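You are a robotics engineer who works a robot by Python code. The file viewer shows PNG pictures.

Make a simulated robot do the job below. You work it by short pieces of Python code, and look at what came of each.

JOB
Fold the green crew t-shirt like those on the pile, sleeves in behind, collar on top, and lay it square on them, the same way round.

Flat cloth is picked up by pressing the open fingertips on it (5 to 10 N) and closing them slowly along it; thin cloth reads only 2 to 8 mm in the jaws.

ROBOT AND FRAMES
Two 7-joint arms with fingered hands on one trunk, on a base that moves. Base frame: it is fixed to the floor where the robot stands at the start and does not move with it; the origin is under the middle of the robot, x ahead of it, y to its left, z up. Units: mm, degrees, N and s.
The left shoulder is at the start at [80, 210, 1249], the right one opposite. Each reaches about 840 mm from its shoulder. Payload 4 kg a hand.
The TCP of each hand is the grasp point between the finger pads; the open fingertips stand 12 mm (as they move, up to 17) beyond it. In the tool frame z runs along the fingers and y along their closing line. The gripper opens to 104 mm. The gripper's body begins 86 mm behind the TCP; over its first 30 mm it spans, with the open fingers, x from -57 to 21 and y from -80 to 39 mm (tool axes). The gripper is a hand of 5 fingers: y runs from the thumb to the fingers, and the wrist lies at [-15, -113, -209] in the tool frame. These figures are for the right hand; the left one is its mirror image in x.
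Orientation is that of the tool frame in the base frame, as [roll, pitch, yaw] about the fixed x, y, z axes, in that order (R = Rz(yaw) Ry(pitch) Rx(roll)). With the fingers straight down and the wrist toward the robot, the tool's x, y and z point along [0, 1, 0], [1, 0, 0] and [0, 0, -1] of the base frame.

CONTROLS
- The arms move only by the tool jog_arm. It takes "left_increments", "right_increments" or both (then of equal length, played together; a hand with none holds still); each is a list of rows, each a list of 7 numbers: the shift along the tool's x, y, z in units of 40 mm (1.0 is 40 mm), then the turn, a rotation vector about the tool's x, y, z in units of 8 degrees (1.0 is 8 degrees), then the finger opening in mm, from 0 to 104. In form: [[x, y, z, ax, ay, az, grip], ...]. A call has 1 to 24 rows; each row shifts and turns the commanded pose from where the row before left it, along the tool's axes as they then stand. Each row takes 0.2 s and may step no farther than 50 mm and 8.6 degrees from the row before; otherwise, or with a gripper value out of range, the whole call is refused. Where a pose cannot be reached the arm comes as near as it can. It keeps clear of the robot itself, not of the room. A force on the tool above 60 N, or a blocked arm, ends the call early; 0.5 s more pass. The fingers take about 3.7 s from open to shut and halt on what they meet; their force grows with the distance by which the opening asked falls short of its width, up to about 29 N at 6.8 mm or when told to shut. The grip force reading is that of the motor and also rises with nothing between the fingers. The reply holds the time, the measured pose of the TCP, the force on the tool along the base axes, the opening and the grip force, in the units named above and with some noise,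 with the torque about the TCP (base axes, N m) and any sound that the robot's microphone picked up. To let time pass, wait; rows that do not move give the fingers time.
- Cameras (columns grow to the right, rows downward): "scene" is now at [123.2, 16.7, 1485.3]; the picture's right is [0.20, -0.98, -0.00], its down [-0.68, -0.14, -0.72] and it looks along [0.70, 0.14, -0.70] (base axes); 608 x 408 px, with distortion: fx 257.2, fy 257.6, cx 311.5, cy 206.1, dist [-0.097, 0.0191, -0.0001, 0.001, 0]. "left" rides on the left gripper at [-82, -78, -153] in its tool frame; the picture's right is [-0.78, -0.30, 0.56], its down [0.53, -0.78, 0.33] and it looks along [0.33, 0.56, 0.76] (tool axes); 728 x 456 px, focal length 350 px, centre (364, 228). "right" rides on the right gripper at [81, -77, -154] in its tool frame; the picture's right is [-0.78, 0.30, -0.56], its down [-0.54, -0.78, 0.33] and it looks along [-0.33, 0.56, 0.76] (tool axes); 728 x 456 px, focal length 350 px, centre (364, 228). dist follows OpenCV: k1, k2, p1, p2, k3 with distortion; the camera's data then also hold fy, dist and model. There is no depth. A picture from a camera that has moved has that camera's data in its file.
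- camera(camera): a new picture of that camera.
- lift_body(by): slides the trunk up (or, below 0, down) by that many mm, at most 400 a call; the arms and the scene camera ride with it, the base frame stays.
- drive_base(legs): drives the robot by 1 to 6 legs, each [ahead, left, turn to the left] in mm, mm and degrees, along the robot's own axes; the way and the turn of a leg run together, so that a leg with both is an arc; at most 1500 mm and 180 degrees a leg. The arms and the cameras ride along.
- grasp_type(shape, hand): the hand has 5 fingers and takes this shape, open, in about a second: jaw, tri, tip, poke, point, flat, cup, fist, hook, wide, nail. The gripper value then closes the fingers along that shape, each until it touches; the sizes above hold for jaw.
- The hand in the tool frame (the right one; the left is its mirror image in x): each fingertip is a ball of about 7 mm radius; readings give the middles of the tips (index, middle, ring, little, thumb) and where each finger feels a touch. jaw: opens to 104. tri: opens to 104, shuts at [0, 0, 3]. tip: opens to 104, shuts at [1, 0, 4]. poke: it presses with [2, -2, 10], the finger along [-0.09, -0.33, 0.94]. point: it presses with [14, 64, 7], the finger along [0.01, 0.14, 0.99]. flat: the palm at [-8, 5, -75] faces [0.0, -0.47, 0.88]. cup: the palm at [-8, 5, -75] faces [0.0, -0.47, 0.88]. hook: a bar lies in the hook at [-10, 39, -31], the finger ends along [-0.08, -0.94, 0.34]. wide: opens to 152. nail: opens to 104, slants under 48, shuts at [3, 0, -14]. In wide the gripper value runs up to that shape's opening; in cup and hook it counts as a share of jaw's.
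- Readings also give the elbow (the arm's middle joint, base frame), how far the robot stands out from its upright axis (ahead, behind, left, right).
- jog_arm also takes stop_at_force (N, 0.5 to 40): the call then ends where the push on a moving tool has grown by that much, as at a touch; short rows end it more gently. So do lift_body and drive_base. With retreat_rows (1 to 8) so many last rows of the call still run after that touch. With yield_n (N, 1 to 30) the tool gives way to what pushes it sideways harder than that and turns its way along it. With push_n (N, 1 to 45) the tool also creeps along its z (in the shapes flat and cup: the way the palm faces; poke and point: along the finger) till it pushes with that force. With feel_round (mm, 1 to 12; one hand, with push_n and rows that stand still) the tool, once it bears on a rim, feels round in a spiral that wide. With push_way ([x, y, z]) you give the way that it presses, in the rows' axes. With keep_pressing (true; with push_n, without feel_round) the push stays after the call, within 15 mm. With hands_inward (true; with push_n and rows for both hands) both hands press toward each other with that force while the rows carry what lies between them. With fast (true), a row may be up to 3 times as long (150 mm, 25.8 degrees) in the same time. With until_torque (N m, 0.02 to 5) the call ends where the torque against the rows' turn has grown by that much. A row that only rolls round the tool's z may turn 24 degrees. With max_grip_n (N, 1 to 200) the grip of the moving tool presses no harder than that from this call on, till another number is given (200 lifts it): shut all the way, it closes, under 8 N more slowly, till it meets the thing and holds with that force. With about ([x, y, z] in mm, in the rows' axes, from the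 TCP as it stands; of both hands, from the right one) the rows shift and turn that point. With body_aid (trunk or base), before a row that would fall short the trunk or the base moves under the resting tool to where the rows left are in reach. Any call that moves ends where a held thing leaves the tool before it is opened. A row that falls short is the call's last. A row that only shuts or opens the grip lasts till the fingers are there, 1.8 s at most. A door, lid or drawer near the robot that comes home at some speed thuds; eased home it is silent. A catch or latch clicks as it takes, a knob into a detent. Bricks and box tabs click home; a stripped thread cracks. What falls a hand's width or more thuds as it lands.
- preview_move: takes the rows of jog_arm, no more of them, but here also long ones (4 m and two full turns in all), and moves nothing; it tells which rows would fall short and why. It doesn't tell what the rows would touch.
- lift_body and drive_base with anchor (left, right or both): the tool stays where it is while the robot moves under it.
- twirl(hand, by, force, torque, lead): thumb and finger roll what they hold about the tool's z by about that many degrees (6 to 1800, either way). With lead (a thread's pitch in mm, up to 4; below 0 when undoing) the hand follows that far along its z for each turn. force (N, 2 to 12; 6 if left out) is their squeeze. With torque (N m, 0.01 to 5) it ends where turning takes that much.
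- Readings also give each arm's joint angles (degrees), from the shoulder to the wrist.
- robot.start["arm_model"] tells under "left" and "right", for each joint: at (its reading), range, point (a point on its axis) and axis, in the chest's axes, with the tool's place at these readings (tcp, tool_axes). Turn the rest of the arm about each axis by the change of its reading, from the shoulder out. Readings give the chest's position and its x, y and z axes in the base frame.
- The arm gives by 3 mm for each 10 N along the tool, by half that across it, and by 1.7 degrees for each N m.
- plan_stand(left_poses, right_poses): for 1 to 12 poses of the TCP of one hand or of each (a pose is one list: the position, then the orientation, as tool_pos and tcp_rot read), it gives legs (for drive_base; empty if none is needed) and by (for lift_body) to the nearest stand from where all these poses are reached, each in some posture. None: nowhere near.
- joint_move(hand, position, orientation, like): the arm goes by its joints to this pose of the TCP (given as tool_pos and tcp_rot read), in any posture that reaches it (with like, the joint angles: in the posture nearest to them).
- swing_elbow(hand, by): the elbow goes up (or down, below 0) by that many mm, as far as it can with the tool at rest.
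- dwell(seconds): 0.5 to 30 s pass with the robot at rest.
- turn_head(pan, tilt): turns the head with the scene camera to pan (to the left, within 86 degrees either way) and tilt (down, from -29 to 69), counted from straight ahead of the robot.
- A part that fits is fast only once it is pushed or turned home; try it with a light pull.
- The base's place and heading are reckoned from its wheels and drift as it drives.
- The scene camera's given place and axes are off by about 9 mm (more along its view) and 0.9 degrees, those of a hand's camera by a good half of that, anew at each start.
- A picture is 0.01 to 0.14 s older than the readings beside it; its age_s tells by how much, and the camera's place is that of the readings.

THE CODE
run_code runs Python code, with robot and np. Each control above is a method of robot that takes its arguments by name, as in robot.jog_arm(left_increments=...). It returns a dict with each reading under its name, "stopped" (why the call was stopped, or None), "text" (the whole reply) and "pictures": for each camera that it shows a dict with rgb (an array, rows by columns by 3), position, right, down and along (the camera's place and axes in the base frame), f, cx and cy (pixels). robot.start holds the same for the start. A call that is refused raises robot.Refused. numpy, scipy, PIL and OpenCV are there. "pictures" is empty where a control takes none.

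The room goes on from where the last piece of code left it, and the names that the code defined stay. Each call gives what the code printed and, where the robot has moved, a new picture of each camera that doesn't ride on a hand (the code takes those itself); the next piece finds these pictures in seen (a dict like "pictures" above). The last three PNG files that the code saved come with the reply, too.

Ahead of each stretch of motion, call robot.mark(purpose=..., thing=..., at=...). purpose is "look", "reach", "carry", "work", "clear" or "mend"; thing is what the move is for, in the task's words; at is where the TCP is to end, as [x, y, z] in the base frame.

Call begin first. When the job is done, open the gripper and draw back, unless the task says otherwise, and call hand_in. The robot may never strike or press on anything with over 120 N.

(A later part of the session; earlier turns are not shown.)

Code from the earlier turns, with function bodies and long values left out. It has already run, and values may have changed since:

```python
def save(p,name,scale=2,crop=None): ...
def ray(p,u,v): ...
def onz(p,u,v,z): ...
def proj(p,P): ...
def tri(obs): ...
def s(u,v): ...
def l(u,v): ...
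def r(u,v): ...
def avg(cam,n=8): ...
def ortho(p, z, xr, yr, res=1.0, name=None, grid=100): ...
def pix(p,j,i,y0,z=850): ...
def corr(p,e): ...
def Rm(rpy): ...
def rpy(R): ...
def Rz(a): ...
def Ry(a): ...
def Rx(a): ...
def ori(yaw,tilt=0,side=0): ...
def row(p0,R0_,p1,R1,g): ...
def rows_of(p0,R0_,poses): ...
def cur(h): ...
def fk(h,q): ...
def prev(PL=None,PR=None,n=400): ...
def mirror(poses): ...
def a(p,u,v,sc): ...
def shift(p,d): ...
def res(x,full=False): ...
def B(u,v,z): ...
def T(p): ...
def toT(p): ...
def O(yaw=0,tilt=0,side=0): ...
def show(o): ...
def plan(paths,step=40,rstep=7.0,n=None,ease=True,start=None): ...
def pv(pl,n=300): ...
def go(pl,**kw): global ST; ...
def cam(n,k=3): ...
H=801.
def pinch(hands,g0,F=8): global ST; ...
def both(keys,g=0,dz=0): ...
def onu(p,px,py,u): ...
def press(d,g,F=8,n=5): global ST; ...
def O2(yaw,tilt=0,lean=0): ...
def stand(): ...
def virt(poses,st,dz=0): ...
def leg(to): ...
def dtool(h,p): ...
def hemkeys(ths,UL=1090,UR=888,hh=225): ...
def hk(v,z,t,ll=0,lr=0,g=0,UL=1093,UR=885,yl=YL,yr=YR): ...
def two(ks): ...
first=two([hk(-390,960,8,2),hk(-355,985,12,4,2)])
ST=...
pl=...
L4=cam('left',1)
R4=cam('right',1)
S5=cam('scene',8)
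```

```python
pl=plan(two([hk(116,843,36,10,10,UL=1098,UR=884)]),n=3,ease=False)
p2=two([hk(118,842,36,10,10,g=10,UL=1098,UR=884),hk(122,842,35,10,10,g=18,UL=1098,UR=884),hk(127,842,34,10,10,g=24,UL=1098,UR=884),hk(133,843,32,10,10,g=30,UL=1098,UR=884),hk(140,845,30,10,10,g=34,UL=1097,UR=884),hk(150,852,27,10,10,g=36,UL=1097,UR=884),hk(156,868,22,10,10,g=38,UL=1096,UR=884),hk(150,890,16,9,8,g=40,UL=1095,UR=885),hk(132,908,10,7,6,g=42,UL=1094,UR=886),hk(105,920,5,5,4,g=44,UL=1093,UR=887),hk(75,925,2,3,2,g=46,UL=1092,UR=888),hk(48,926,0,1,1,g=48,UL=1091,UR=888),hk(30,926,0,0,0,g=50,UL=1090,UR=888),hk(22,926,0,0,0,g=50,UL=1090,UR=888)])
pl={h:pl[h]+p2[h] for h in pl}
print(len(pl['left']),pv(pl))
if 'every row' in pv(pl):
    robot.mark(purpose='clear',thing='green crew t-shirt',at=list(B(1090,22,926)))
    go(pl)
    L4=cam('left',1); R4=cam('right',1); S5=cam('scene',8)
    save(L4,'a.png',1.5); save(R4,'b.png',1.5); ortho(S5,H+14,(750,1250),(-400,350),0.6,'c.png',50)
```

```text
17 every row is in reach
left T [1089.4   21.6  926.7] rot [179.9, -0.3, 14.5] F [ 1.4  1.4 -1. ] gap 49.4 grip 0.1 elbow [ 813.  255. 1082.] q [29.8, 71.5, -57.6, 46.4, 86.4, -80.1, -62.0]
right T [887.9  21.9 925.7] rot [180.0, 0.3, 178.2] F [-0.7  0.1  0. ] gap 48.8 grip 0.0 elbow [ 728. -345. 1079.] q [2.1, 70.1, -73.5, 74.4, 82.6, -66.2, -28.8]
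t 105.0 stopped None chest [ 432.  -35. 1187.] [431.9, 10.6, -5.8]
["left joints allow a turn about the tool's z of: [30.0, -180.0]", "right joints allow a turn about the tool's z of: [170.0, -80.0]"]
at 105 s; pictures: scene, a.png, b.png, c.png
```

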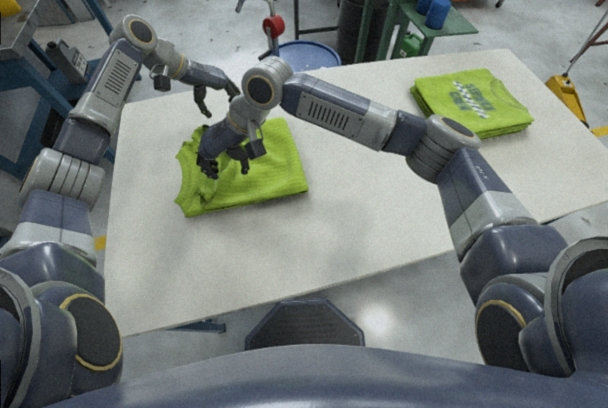

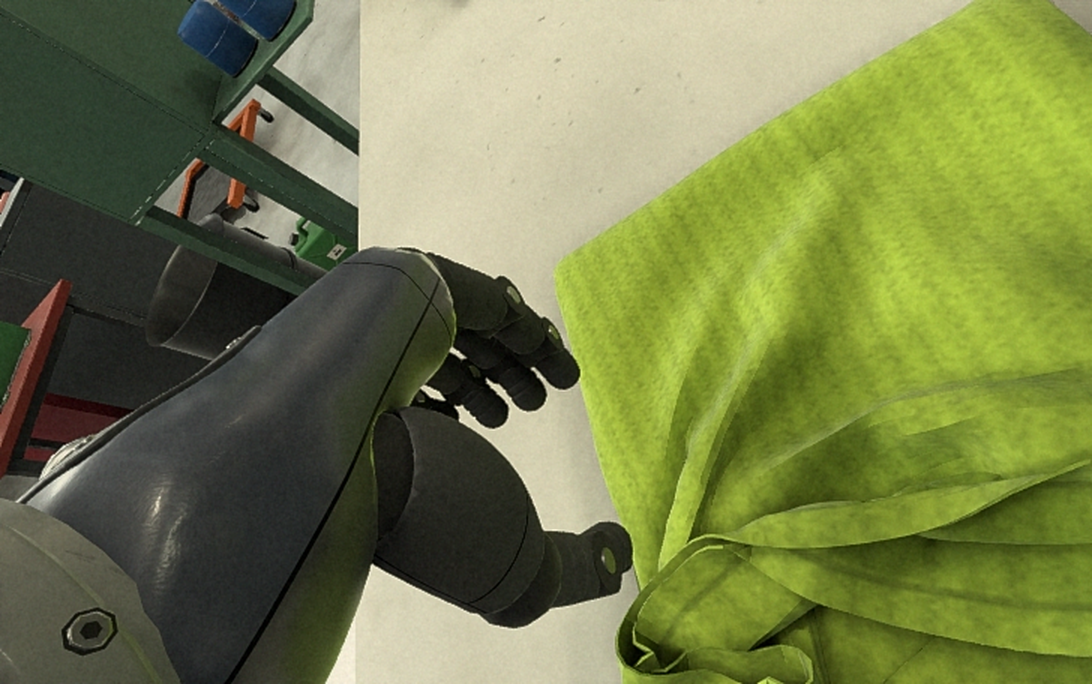

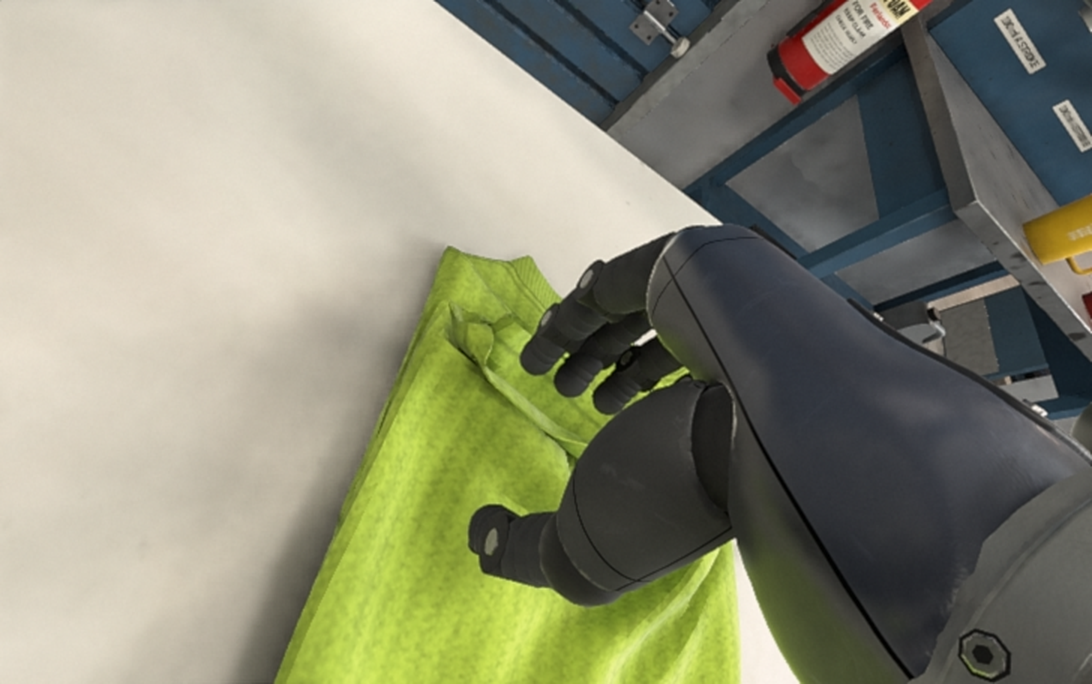

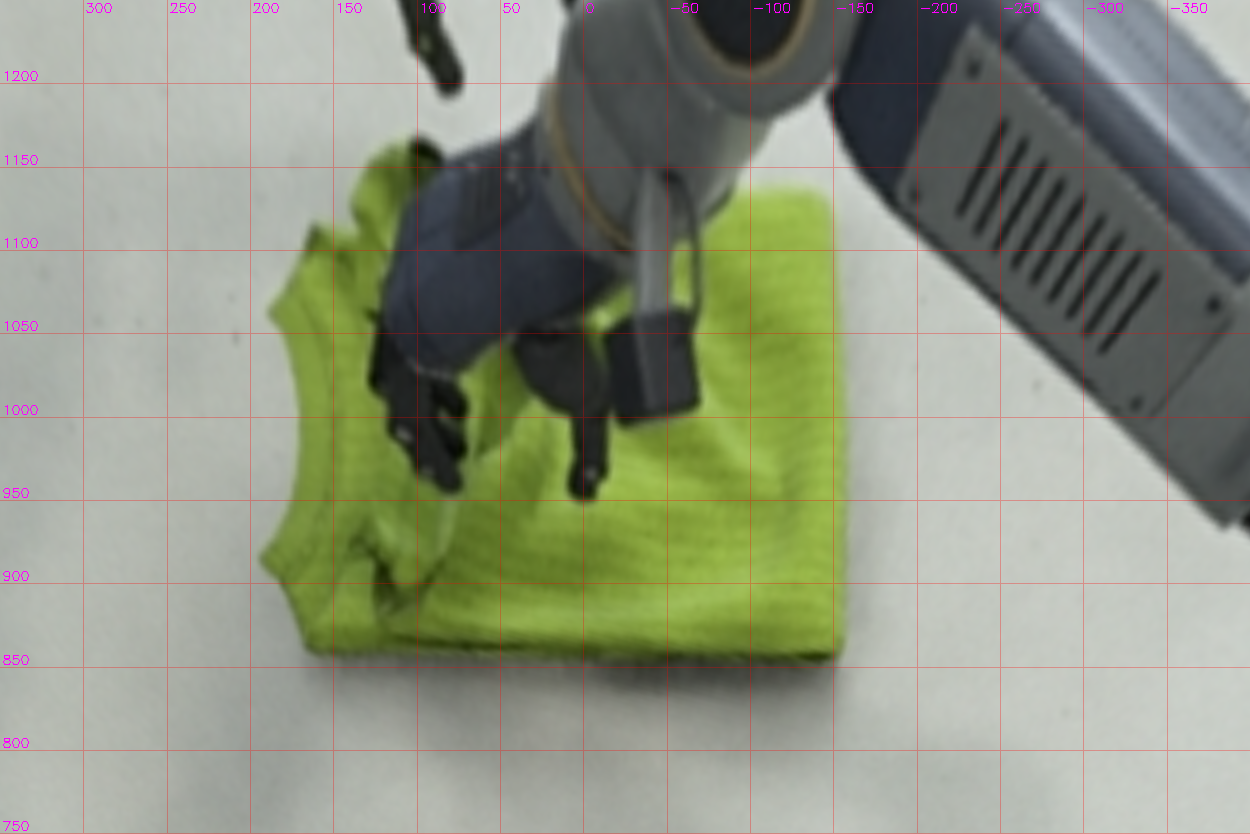

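```python
L4=cam('left',4); R4=cam('right',4); S5=cam('scene',16)
ortho(L4,H+28,(820,1200),(-200,220),0.4,'a.png',50); ortho(R4,H+28,(820,1200),(-200,220),0.4,'b.png',50); save(S5,'c.png',8,(160,95,330,230))
```

```text
at 105 s; pictures: a.png, b.png, c.png
```

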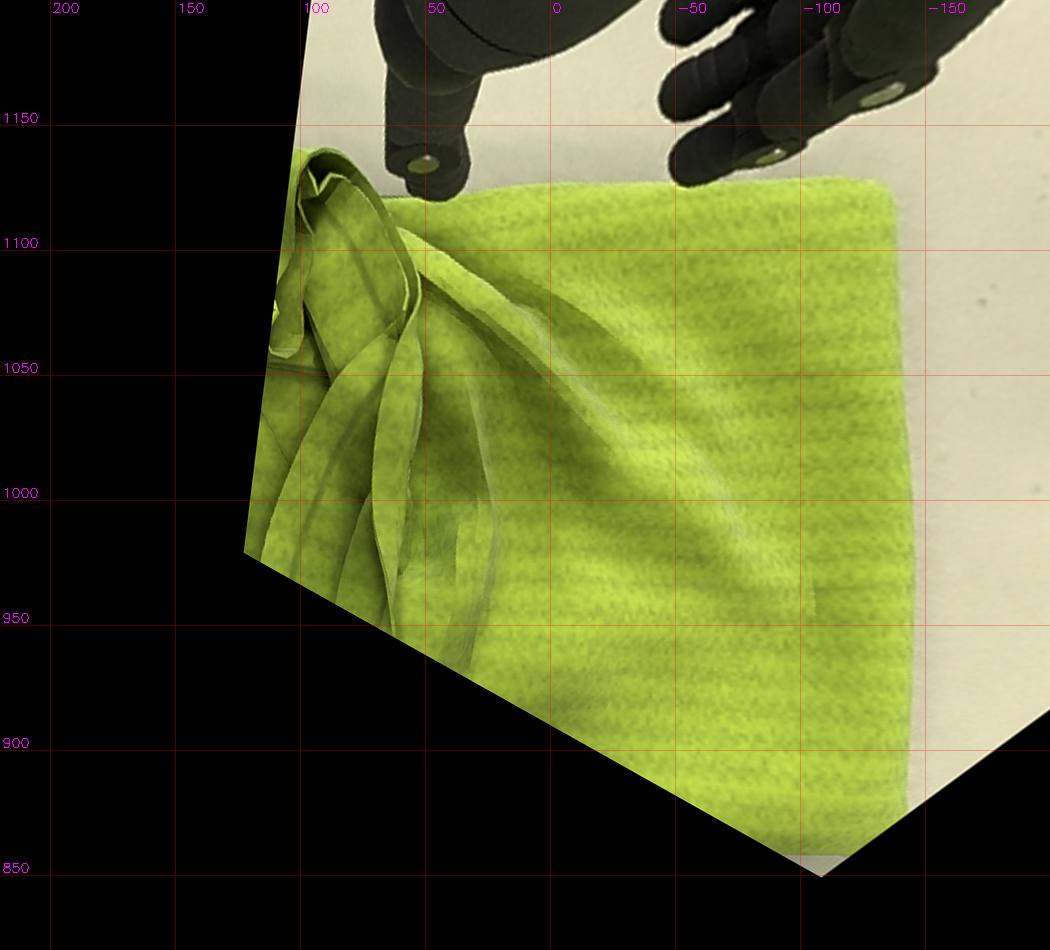

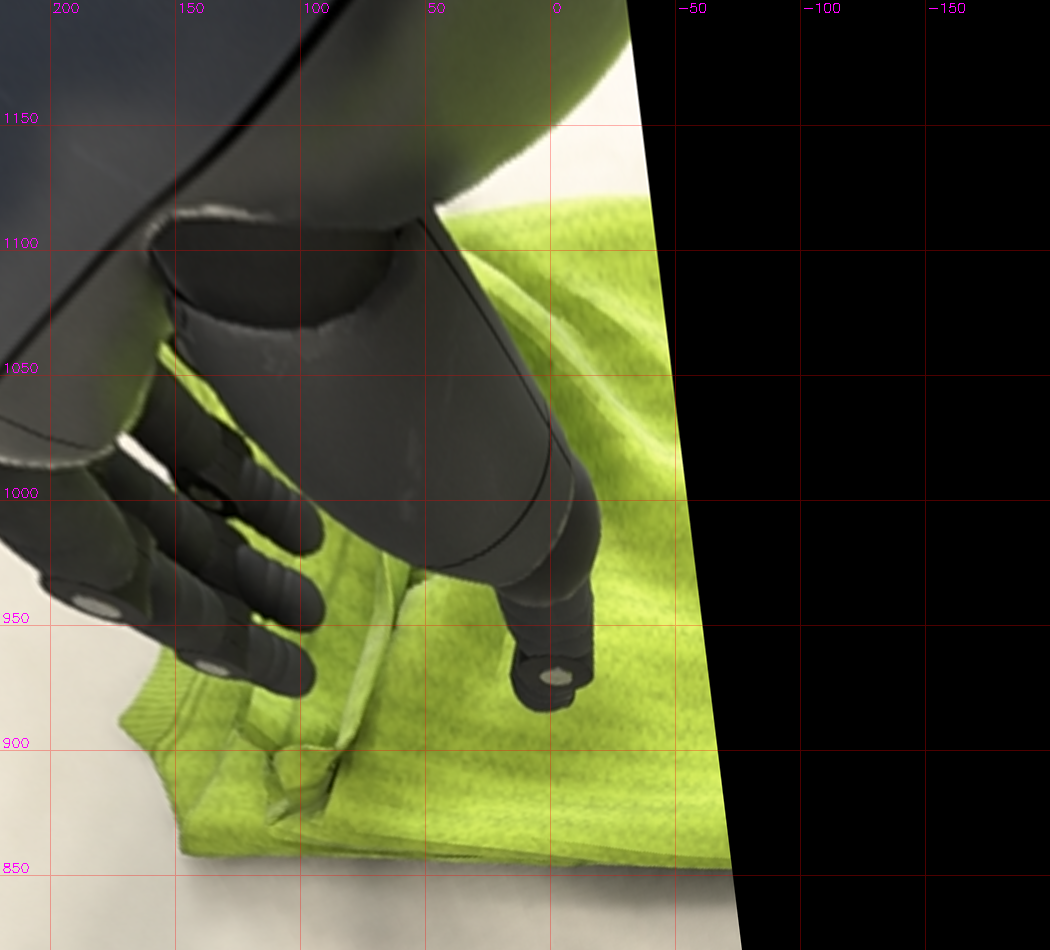

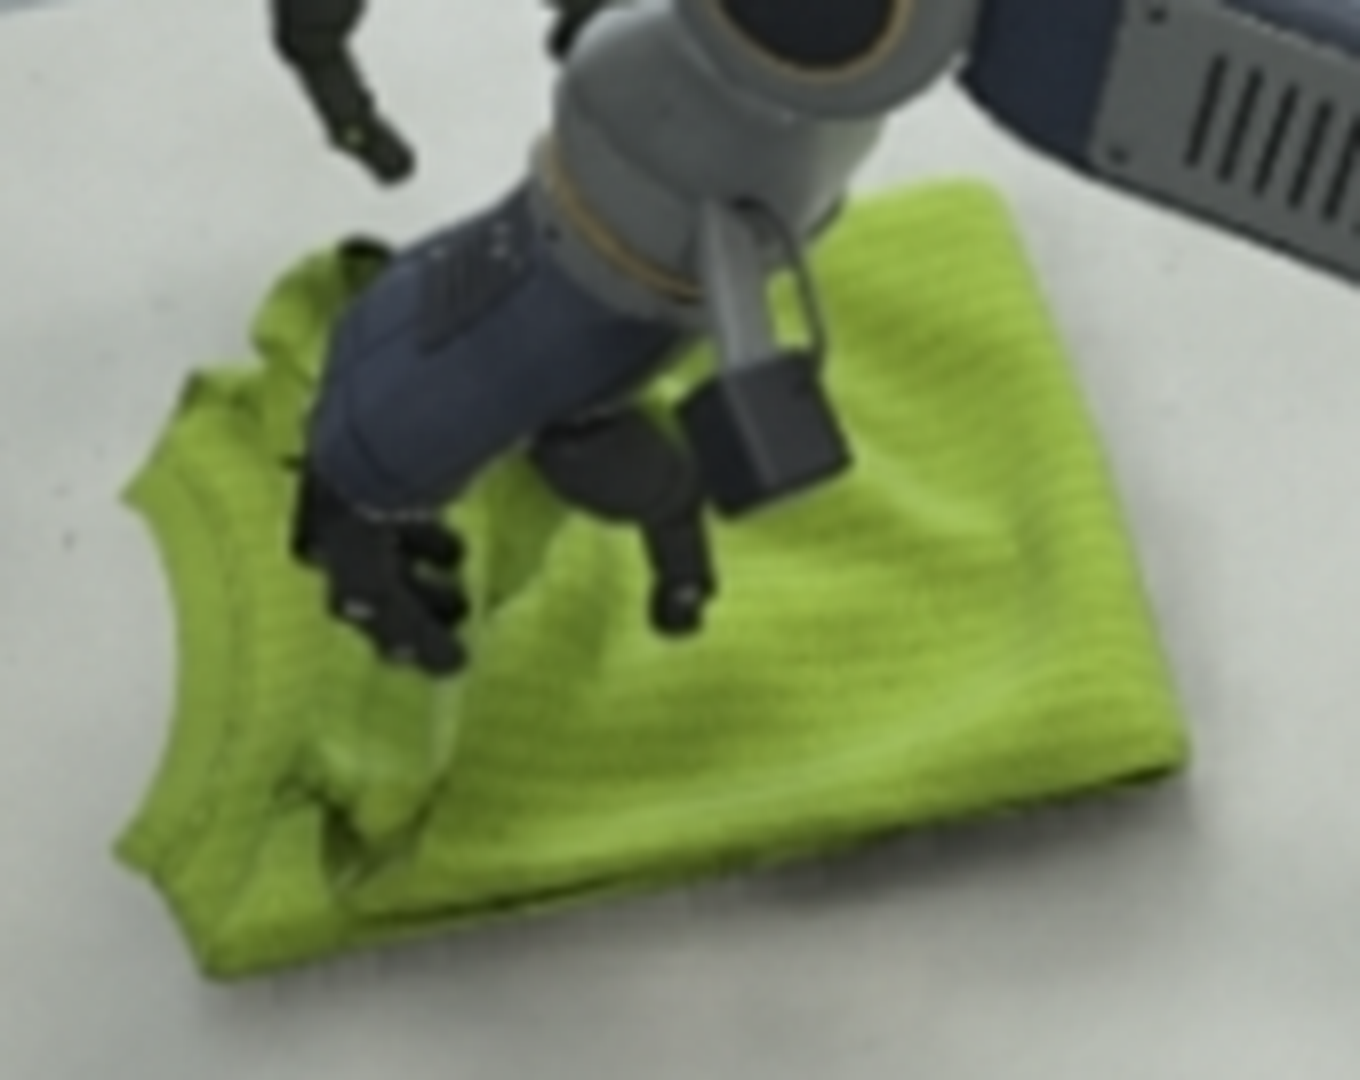

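```python
def sk(v,z,g,t=0): return hk(v,z,t,0,0,g=g,UL=1078,UR=908)
pl=plan(two([sk(-22,880,30),sk(-22,842,24),sk(30,837,24),sk(110,834,24),sk(172,831,24),sk(190,858,26),sk(170,905,32),sk(100,915,40)]),step=24)
print(len(pl['left']))
print(pv({h:pl[h][::2] for h in pl}))
if 'every row' in pv({h:pl[h][::2] for h in pl}):
    robot.mark(purpose='work',thing='green crew t-shirt',at=list(B(1078,172,831)))
    pl=plan(two([sk(-22,880,30),sk(-22,842,24),sk(30,837,24),sk(110,834,24),sk(172,831,24),sk(190,858,26),sk(175,900,32)]),step=22)
    print(len(pl['left']))
    go(pl)
    L4=cam('left',2); R4=cam('right',2); S5=cam('scene',8)
    save(L4,'a.png',1.5); save(R4,'b.png',1.5); ortho(S5,H+14,(750,1250),(-400,350),0.6,'c.png',50)
```

```text
22
every row is in reach
20
left T [1078.4  175.9  899.2] rot [-179.9, 0.3, 14.6] F [ 0.8 -1.3 -1.5] gap 32.3 grip 0.1 elbow [ 777.  316. 1074.] q [44.2, 70.1, -57.2, 41.5, 88.8, -87.9, -79.1]
right T [908.  174.4 899.5] rot [-179.8, -0.2, 178.7] F [ 0.7 -0.3 -0.5] gap 31.5 grip 0.1 elbow [ 743. -194. 1100.] q [-28.7, 74.6, -70.3, 40.2, 84.8, -58.5, -33.8]
t 109.4 stopped None chest [ 432.  -34. 1186.] [431.9, 10.6, -5.8]
["left joints allow a turn about the tool's z of: [30.0, -110.0]", "right joints allow a turn about the tool's z of: [110.0, -20.0]"]
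at 110 s; pictures: scene, a.png, b.png, c.png
```

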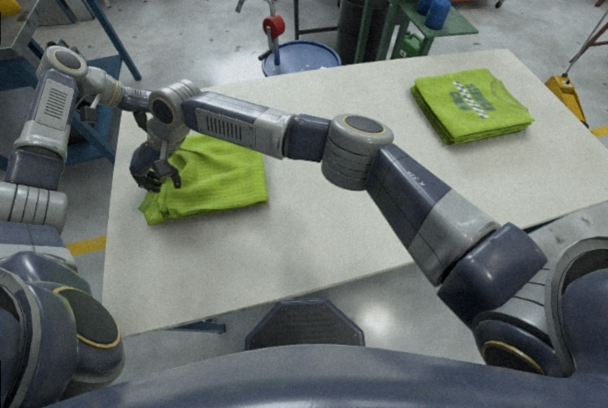

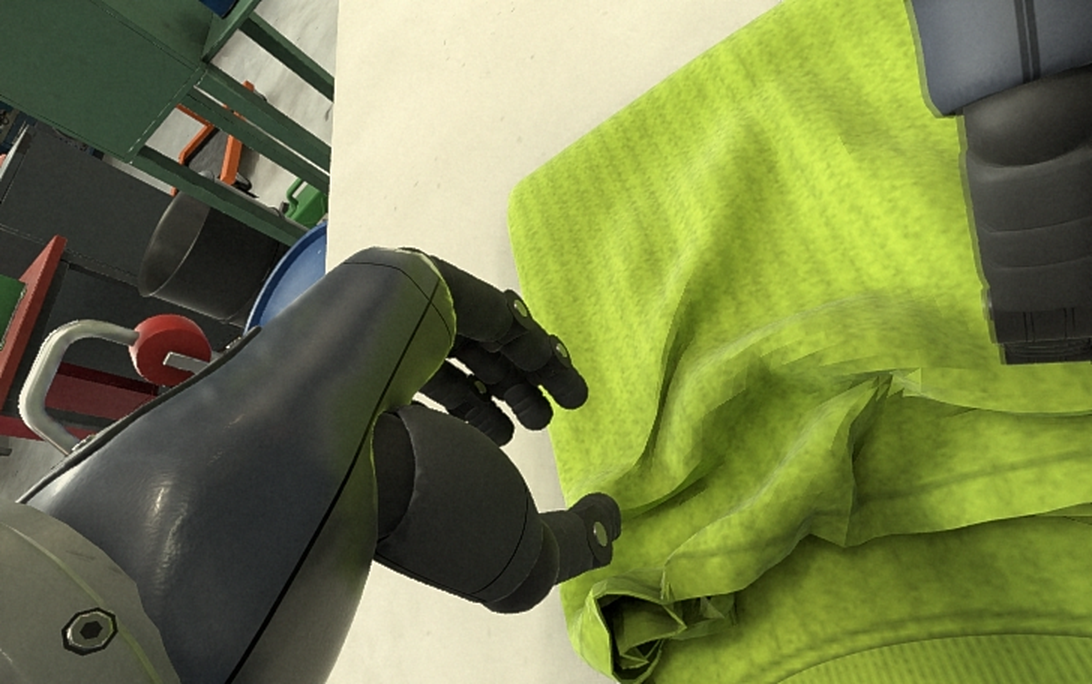

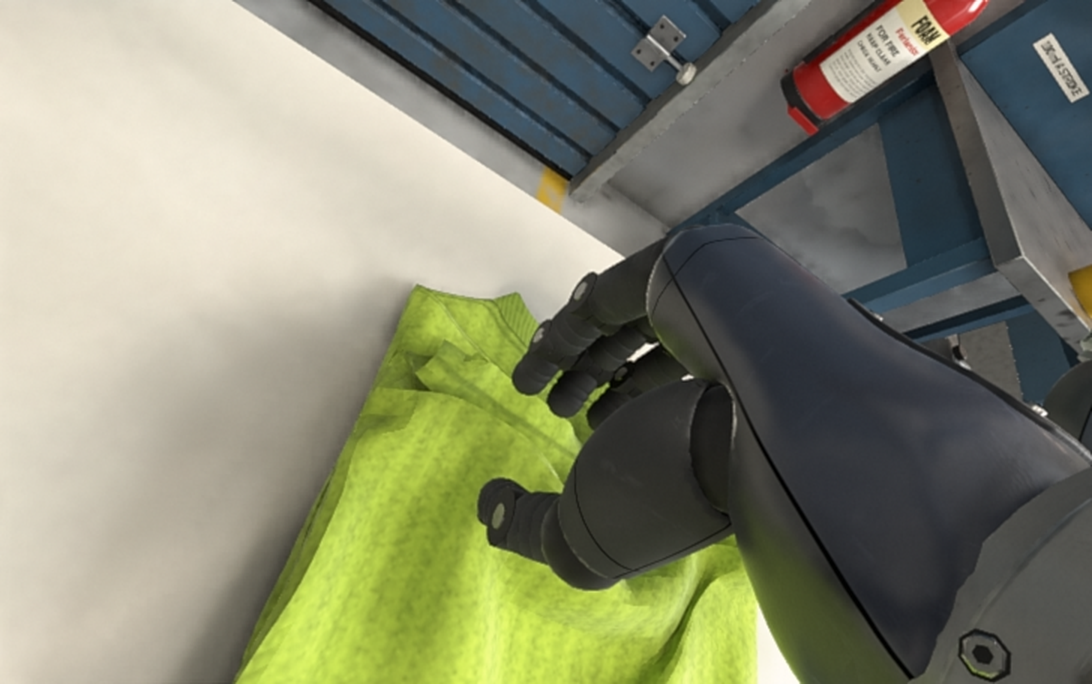

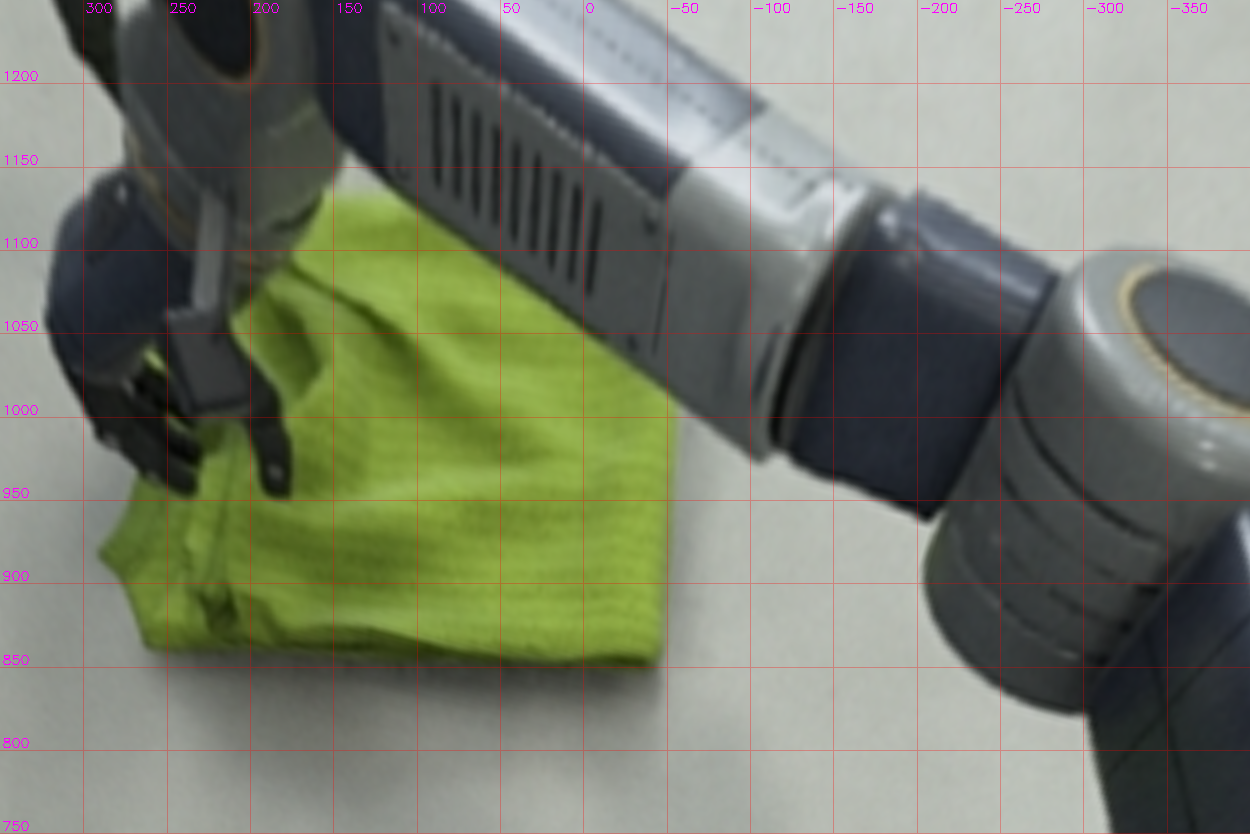

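```python
robot.mark(purpose='reach',thing='green crew t-shirt',at=list(B(1090,-25,815)))
pl=plan(two([hk(80,908,0,g=42,UL=1085,UR=898),hk(-25,890,0,g=50,UL=1088,UR=888)]),step=34)
print(len(pl['left']),pv(pl))
go(pl)
L4=cam('left',2); R4=cam('right',2); S5=cam('scene',16)
save(L4,'a.png',1.5); save(R4,'b.png',1.5); save(S5,'c.png',8,(125,100,295,235))
```

```text
9 every row is in reach
left T [1087.4  -25.4  890.6] rot [179.9, 0.0, 14.6] F [ 1.1 -0.9 -1.4] gap 49.0 grip 0.0 elbow [ 817.  227. 1070.] q [24.0, 68.8, -58.9, 43.4, 85.1, -74.3, -61.2]
right T [887.  -24.1 890.2] rot [-180.0, -0.2, 178.8] F [-0.4 -0.1  0.4] gap 48.3 grip 0.0 elbow [ 705. -377. 1058.] q [9.9, 65.3, -76.2, 76.4, 83.5, -65.5, -35.9]
t 112.4 stopped None chest [ 432.  -35. 1187.] [431.9, 10.6, -5.8]
["left joints allow a turn about the tool's z of: [20.0, -170.0]", "right joints allow a turn about the tool's z of: [190.0, -100.0]"]
at 112 s; pictures: scene, a.png, b.png, c.png
```

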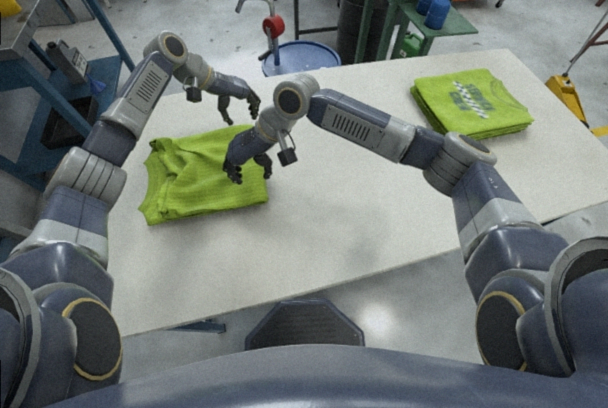

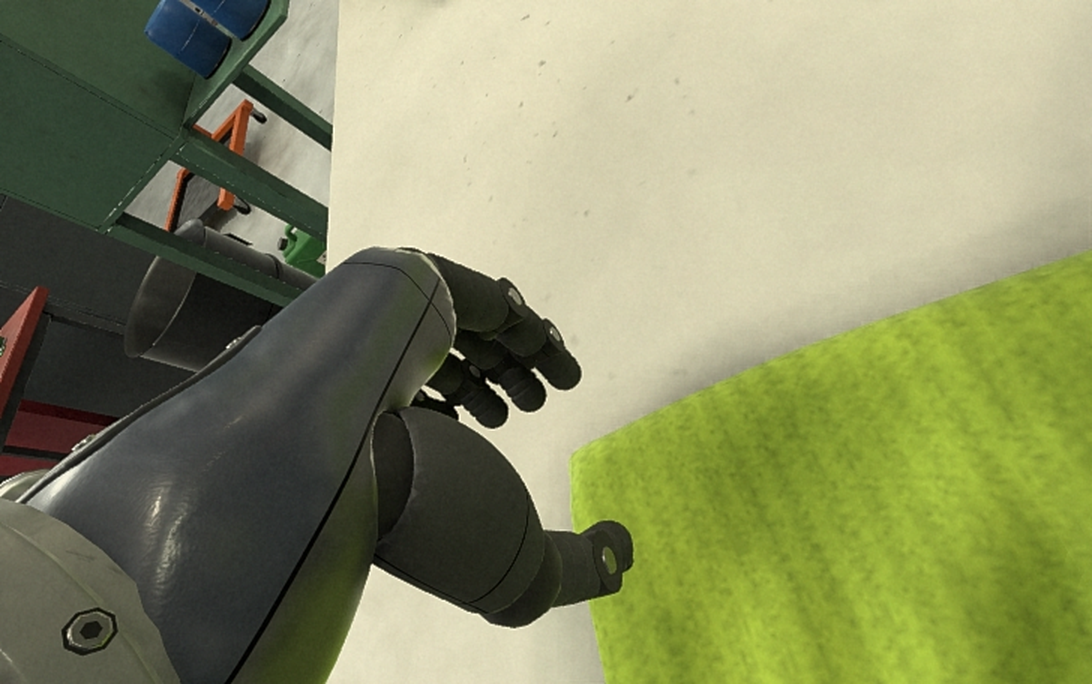

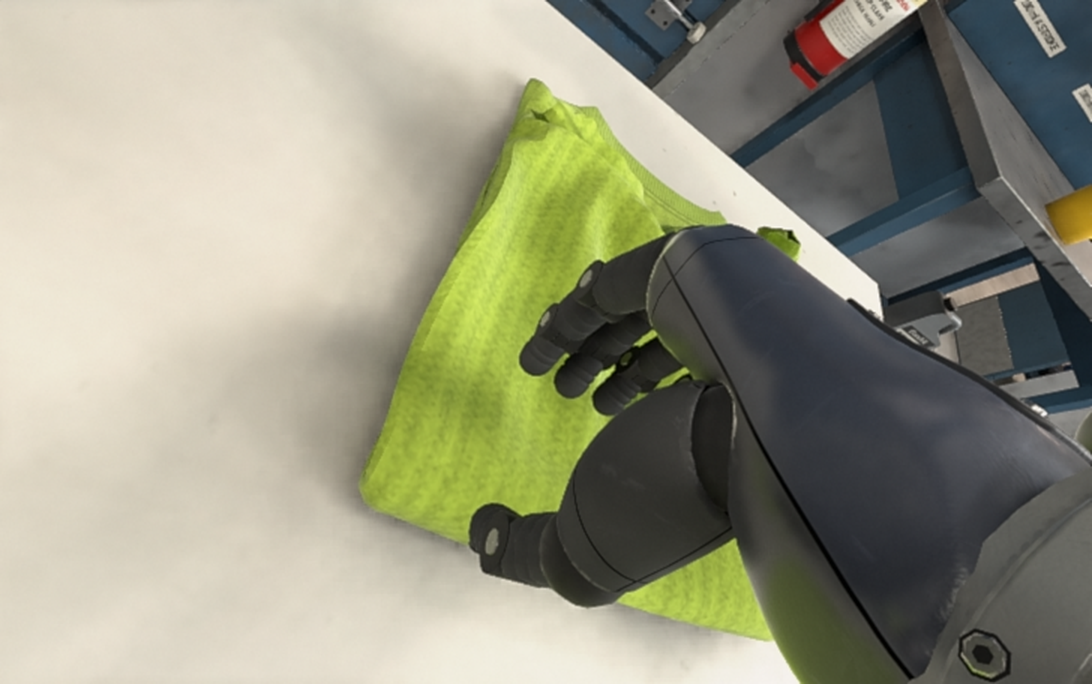

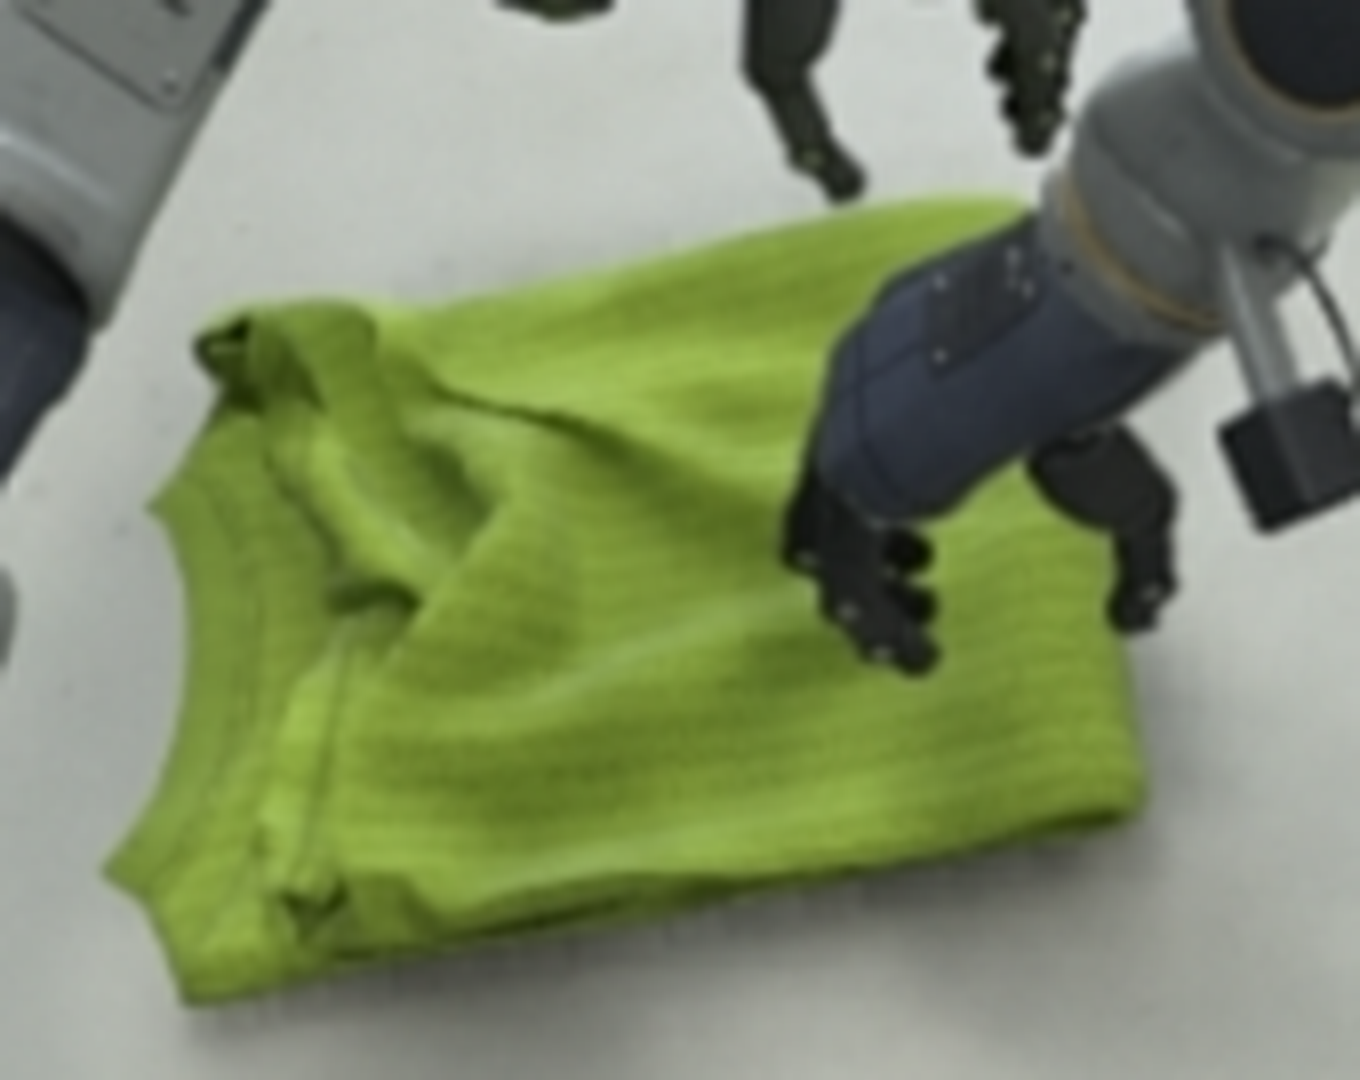

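```python
print('far corner',tri([(S5,125+218/8-.44,100+345/8-.44),(R4,*a(None,792,236,1.5))]))
print('near corner',tri([(S5,125+315/8-.44,100+910/8-.44),(R4,*a(None,540,117,1.5))]))
print('near collar tip',tri([(S5,125+105/8-.44,100+872/8-.44),(R4,*a(None,597,107,1.5))]))
print('near fold corner',tri([(S5,125+1138/8-.44,100+800/8-.44),(R4,*a(None,364,495,1.5))]))
ortho(L4,H+12,(880,1180),(-150,150),0.4,'a.png',50); ortho(R4,H+12,(820,1150),(-100,320),0.4,'b.png',50); ortho(S5,H+14,(780,1220),(-200,400),0.5,'c.png',50)
```

```text
far corner (array([1099.6,  237.1,  854.6]), [3.1, 3.1])
near corner (array([879.8, 217.5, 819.8]), [1.8, 1.8])
near collar tip (array([929.9, 301.7, 797.3]), [1.0, 1.0])
near fold corner (array([856.4, -46.2, 812.9]), [2.6, 2.6])
at 112 s; pictures: a.png, b.png, c.png
```

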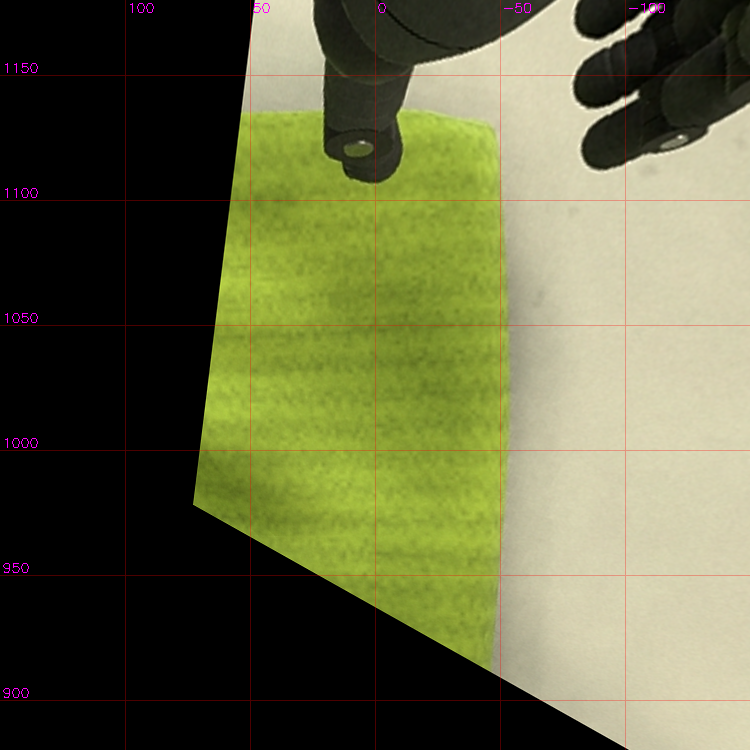

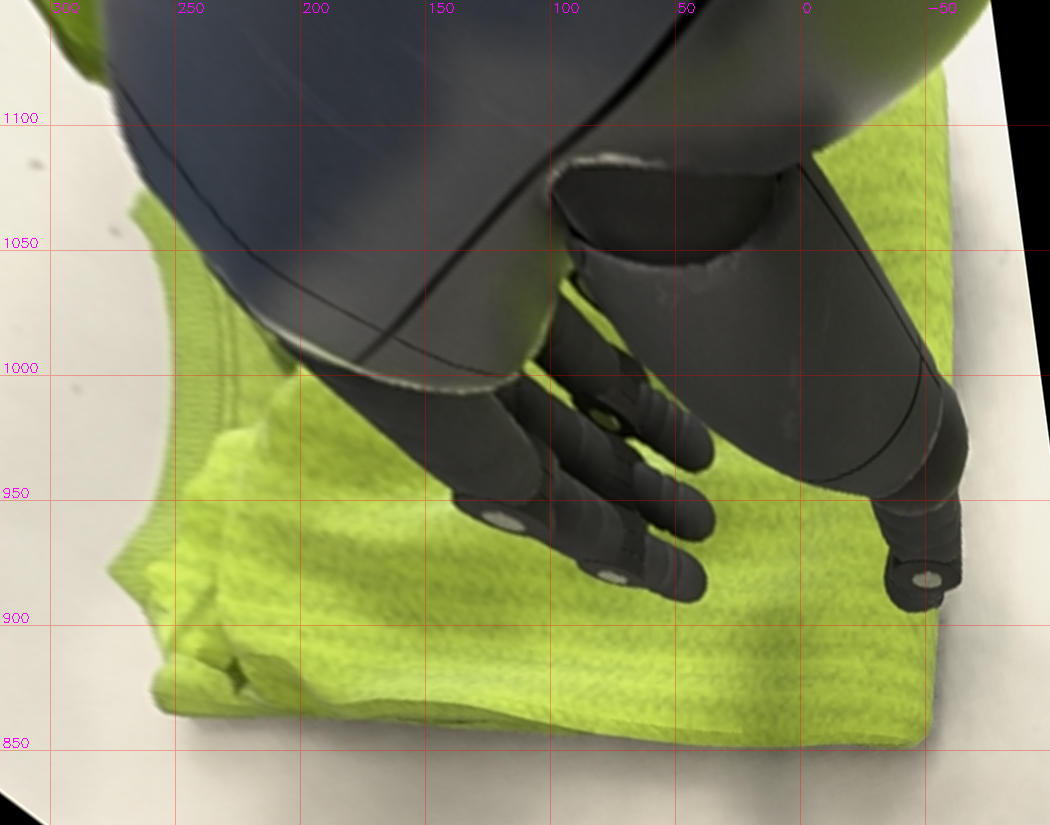

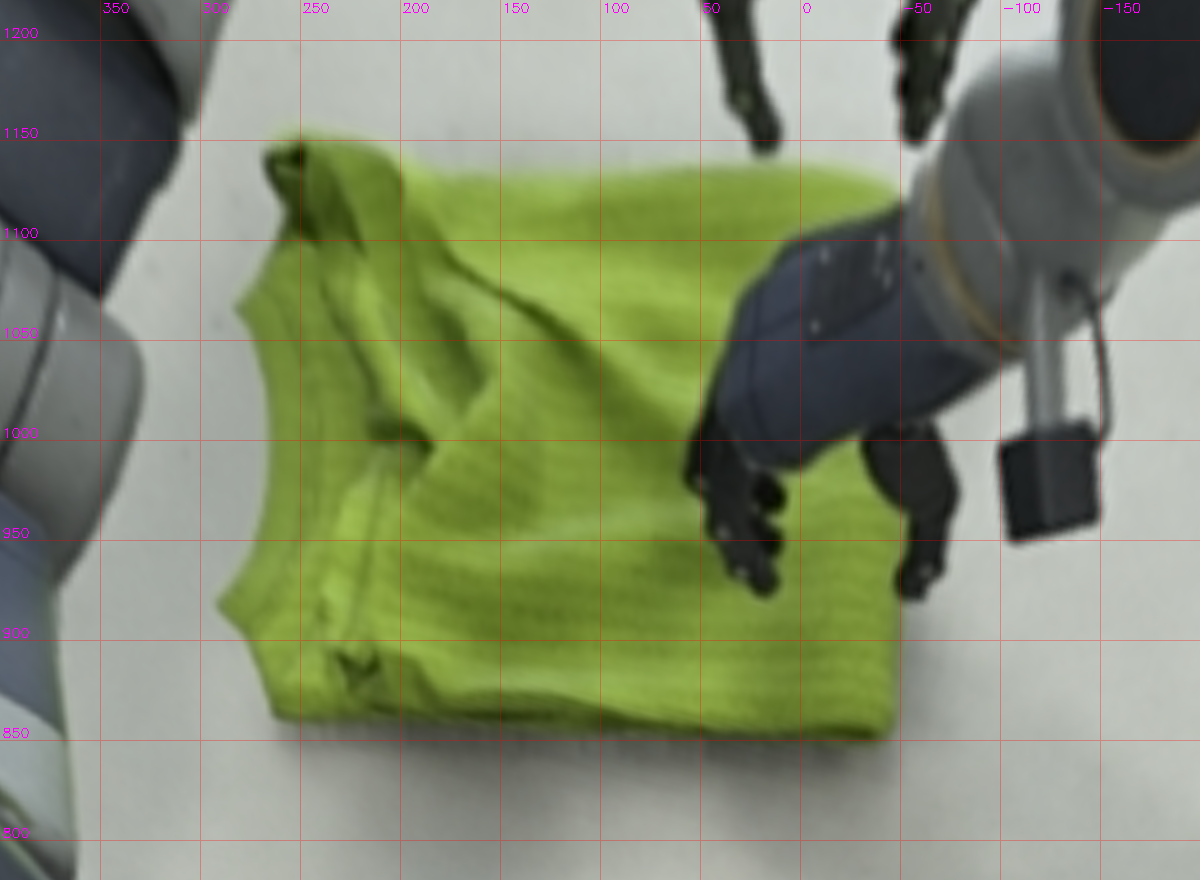

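```python
def pk(v,z,tl,tr,ll=0,lr=0,g=0,du=0,yl=-84,yr=84): return (B(1092+du,v,z),O2(yl,tl,ll),g),(B(885+du,v,z),O2(yr,-tr,lr),g)
for A3,tl0,ll in (((440,-680,-18),35,8),((440,-700,-18),30,8),((440,-680,-18),40,4),((445,-690,-14),35,8)):
    P1=two([pk(-30,815,-5,-5),pk(-40,1000,10,0),pk(-120,1170,20,5)])
    P2=two([pk(-975,1200,tl0,10,ll,0,du=51),pk(-975,1120,tl0,12,ll,0,du=51),pk(-830,1060,tl0,20,ll,2,du=51),pk(-685,920,38,32,ll,5,du=51),pk(-630,880,40,38,ll,8,du=51),pk(-590,905,35,33,ll,8,du=51)])
    pl=plan({h:P1[h]+virt(P2[h],A3) for h in P1},step=65,rstep=25,ease=False)
    print(A3,tl0,ll,len(pl['left']),pv(pl,200))
```

```text
(440, -680, -18) 35 8 19 left hand would fall short: row 10, 11 (row 10: joint 4 at its end (1 is at the shoulder); short by 34.0 mm and 5.0 degrees; another posture of the arm reaches the last pose; with body_aid the robot l
(440, -700, -18) 30 8 19 left hand would fall short: row 10, 11 (row 10: joint 4 at its end (1 is at the shoulder); short by 32.0 mm and 4.0 degrees; another posture of the arm reaches the last pose; with body_aid the robot l
(440, -680, -18) 40 4 19 left hand would fall short: row 10, 11 (row 10: joint 4 at its end (1 is at the shoulder); short by 34.0 mm and 5.0 degrees; another posture of the arm reaches the last pose; with body_aid the robot l
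(445, -690, -14) 35 8 20 left hand would fall short: row 10, 11, 12 (row 10: joint 4 at its end (1 is at the shoulder); short by 32.0 mm and 2.0 degrees; another posture of the arm reaches the last pose; with body_aid the rob
at 112 s; pictures: scene
```

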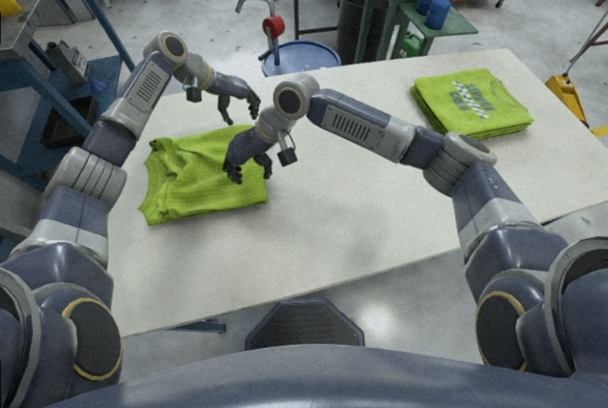

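```python
def wd(h,pose,st,zc=1187):
    p,R,_=pose; sg=1 if h=='left' else -1
    w=T(np.array(p)+R@np.array([15*sg,-113,-209.])); sh=np.array([st[0]+3,st[1],zc])+Rz(st[2])@np.array([77,210*sg,0.])
    return int(np.linalg.norm(w-sh))
print([wd(h,(*cur(h),0),stand()) for h in ('left','right')])
for A3,tl0,ll in (((440,-680,-18),35,8),((440,-720,-18),40,10),((440,-720,-22),40,10),((440,-700,-22),40,10)):
    P1=two([pk(-30,815,-5,-5),pk(-40,1000,10,0),pk(-120,1170,20,5)])
    P2=two([pk(-975,1200,tl0,10,ll,0,du=51),pk(-975,1120,tl0,12,ll,0,du=51),pk(-830,1060,tl0,20,ll,2,du=51),pk(-685,920,38,32,ll,5,du=51),pk(-630,880,40,35,ll,8,du=51),pk(-590,905,35,30,ll,8,du=51)])
    print(A3,{h:[wd(h,p,stand()) for p in P1[h]]+[wd(h,p,A3) for p in P2[h]] for h in P1})
```

```text
[543, 449]
(440, -680, -18) {'left': [571, 539, 560, 609, 599, 552, 569, 592, 582], 'right': [467, 438, 473, 566, 536, 501, 534, 561, 567]}
(440, -720, -18) {'left': [571, 539, 560, 586, 578, 544, 570, 598, 589], 'right': [467, 438, 473, 557, 527, 505, 552, 583, 590]}
(440, -720, -22) {'left': [571, 539, 560, 571, 563, 531, 560, 589, 581], 'right': [467, 438, 473, 570, 542, 520, 566, 596, 602]}
(440, -700, -22) {'left': [571, 539, 560, 578, 570, 533, 558, 585, 575], 'right': [467, 438, 473, 574, 546, 518, 557, 584, 591]}
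at 112 s; pictures: none, as the robot has not moved
```

```python
pl=plan({'left':[pk(-31,828,-5,-5,g=42)[0]],'right':[pk(-29,828,-5,-5,g=42)[1]]},step=22)
print(len(pl['left']),pv(pl))
go(pl)
L4=cam('left',1); R4=cam('right',1)
save(L4,'a.png',1.5); save(R4,'b.png',1.5)
```

```text
5 every row is in reach
left T [1092.6  -31.6  828.5] rot [-174.9, -0.2, 12.2] F [ 1.4 -0.4 -1. ] gap 42.9 grip 0.0 elbow [ 822.  192. 1064.] q [16.6, 67.8, -59.9, 30.8, 82.9, -71.1, -68.7]
right T [885.7 -30.  827.8] rot [174.9, 0.3, -179.8] F [ 0.1 -0.6  0.3] gap 42.2 grip 0.1 elbow [ 676. -381. 1017.] q [13.3, 56.4, -78.3, 72.8, 84.4, -58.7, -48.6]
t 113.9 stopped None chest [ 432.  -35. 1186.] [431.9, 10.6, -5.8]
["left joints allow a turn about the tool's z of: [10.0, -150.0]", "right joints allow a turn about the tool's z of: [190.0, -110.0]"]
at 115 s; pictures: scene, a.png, b.png
```

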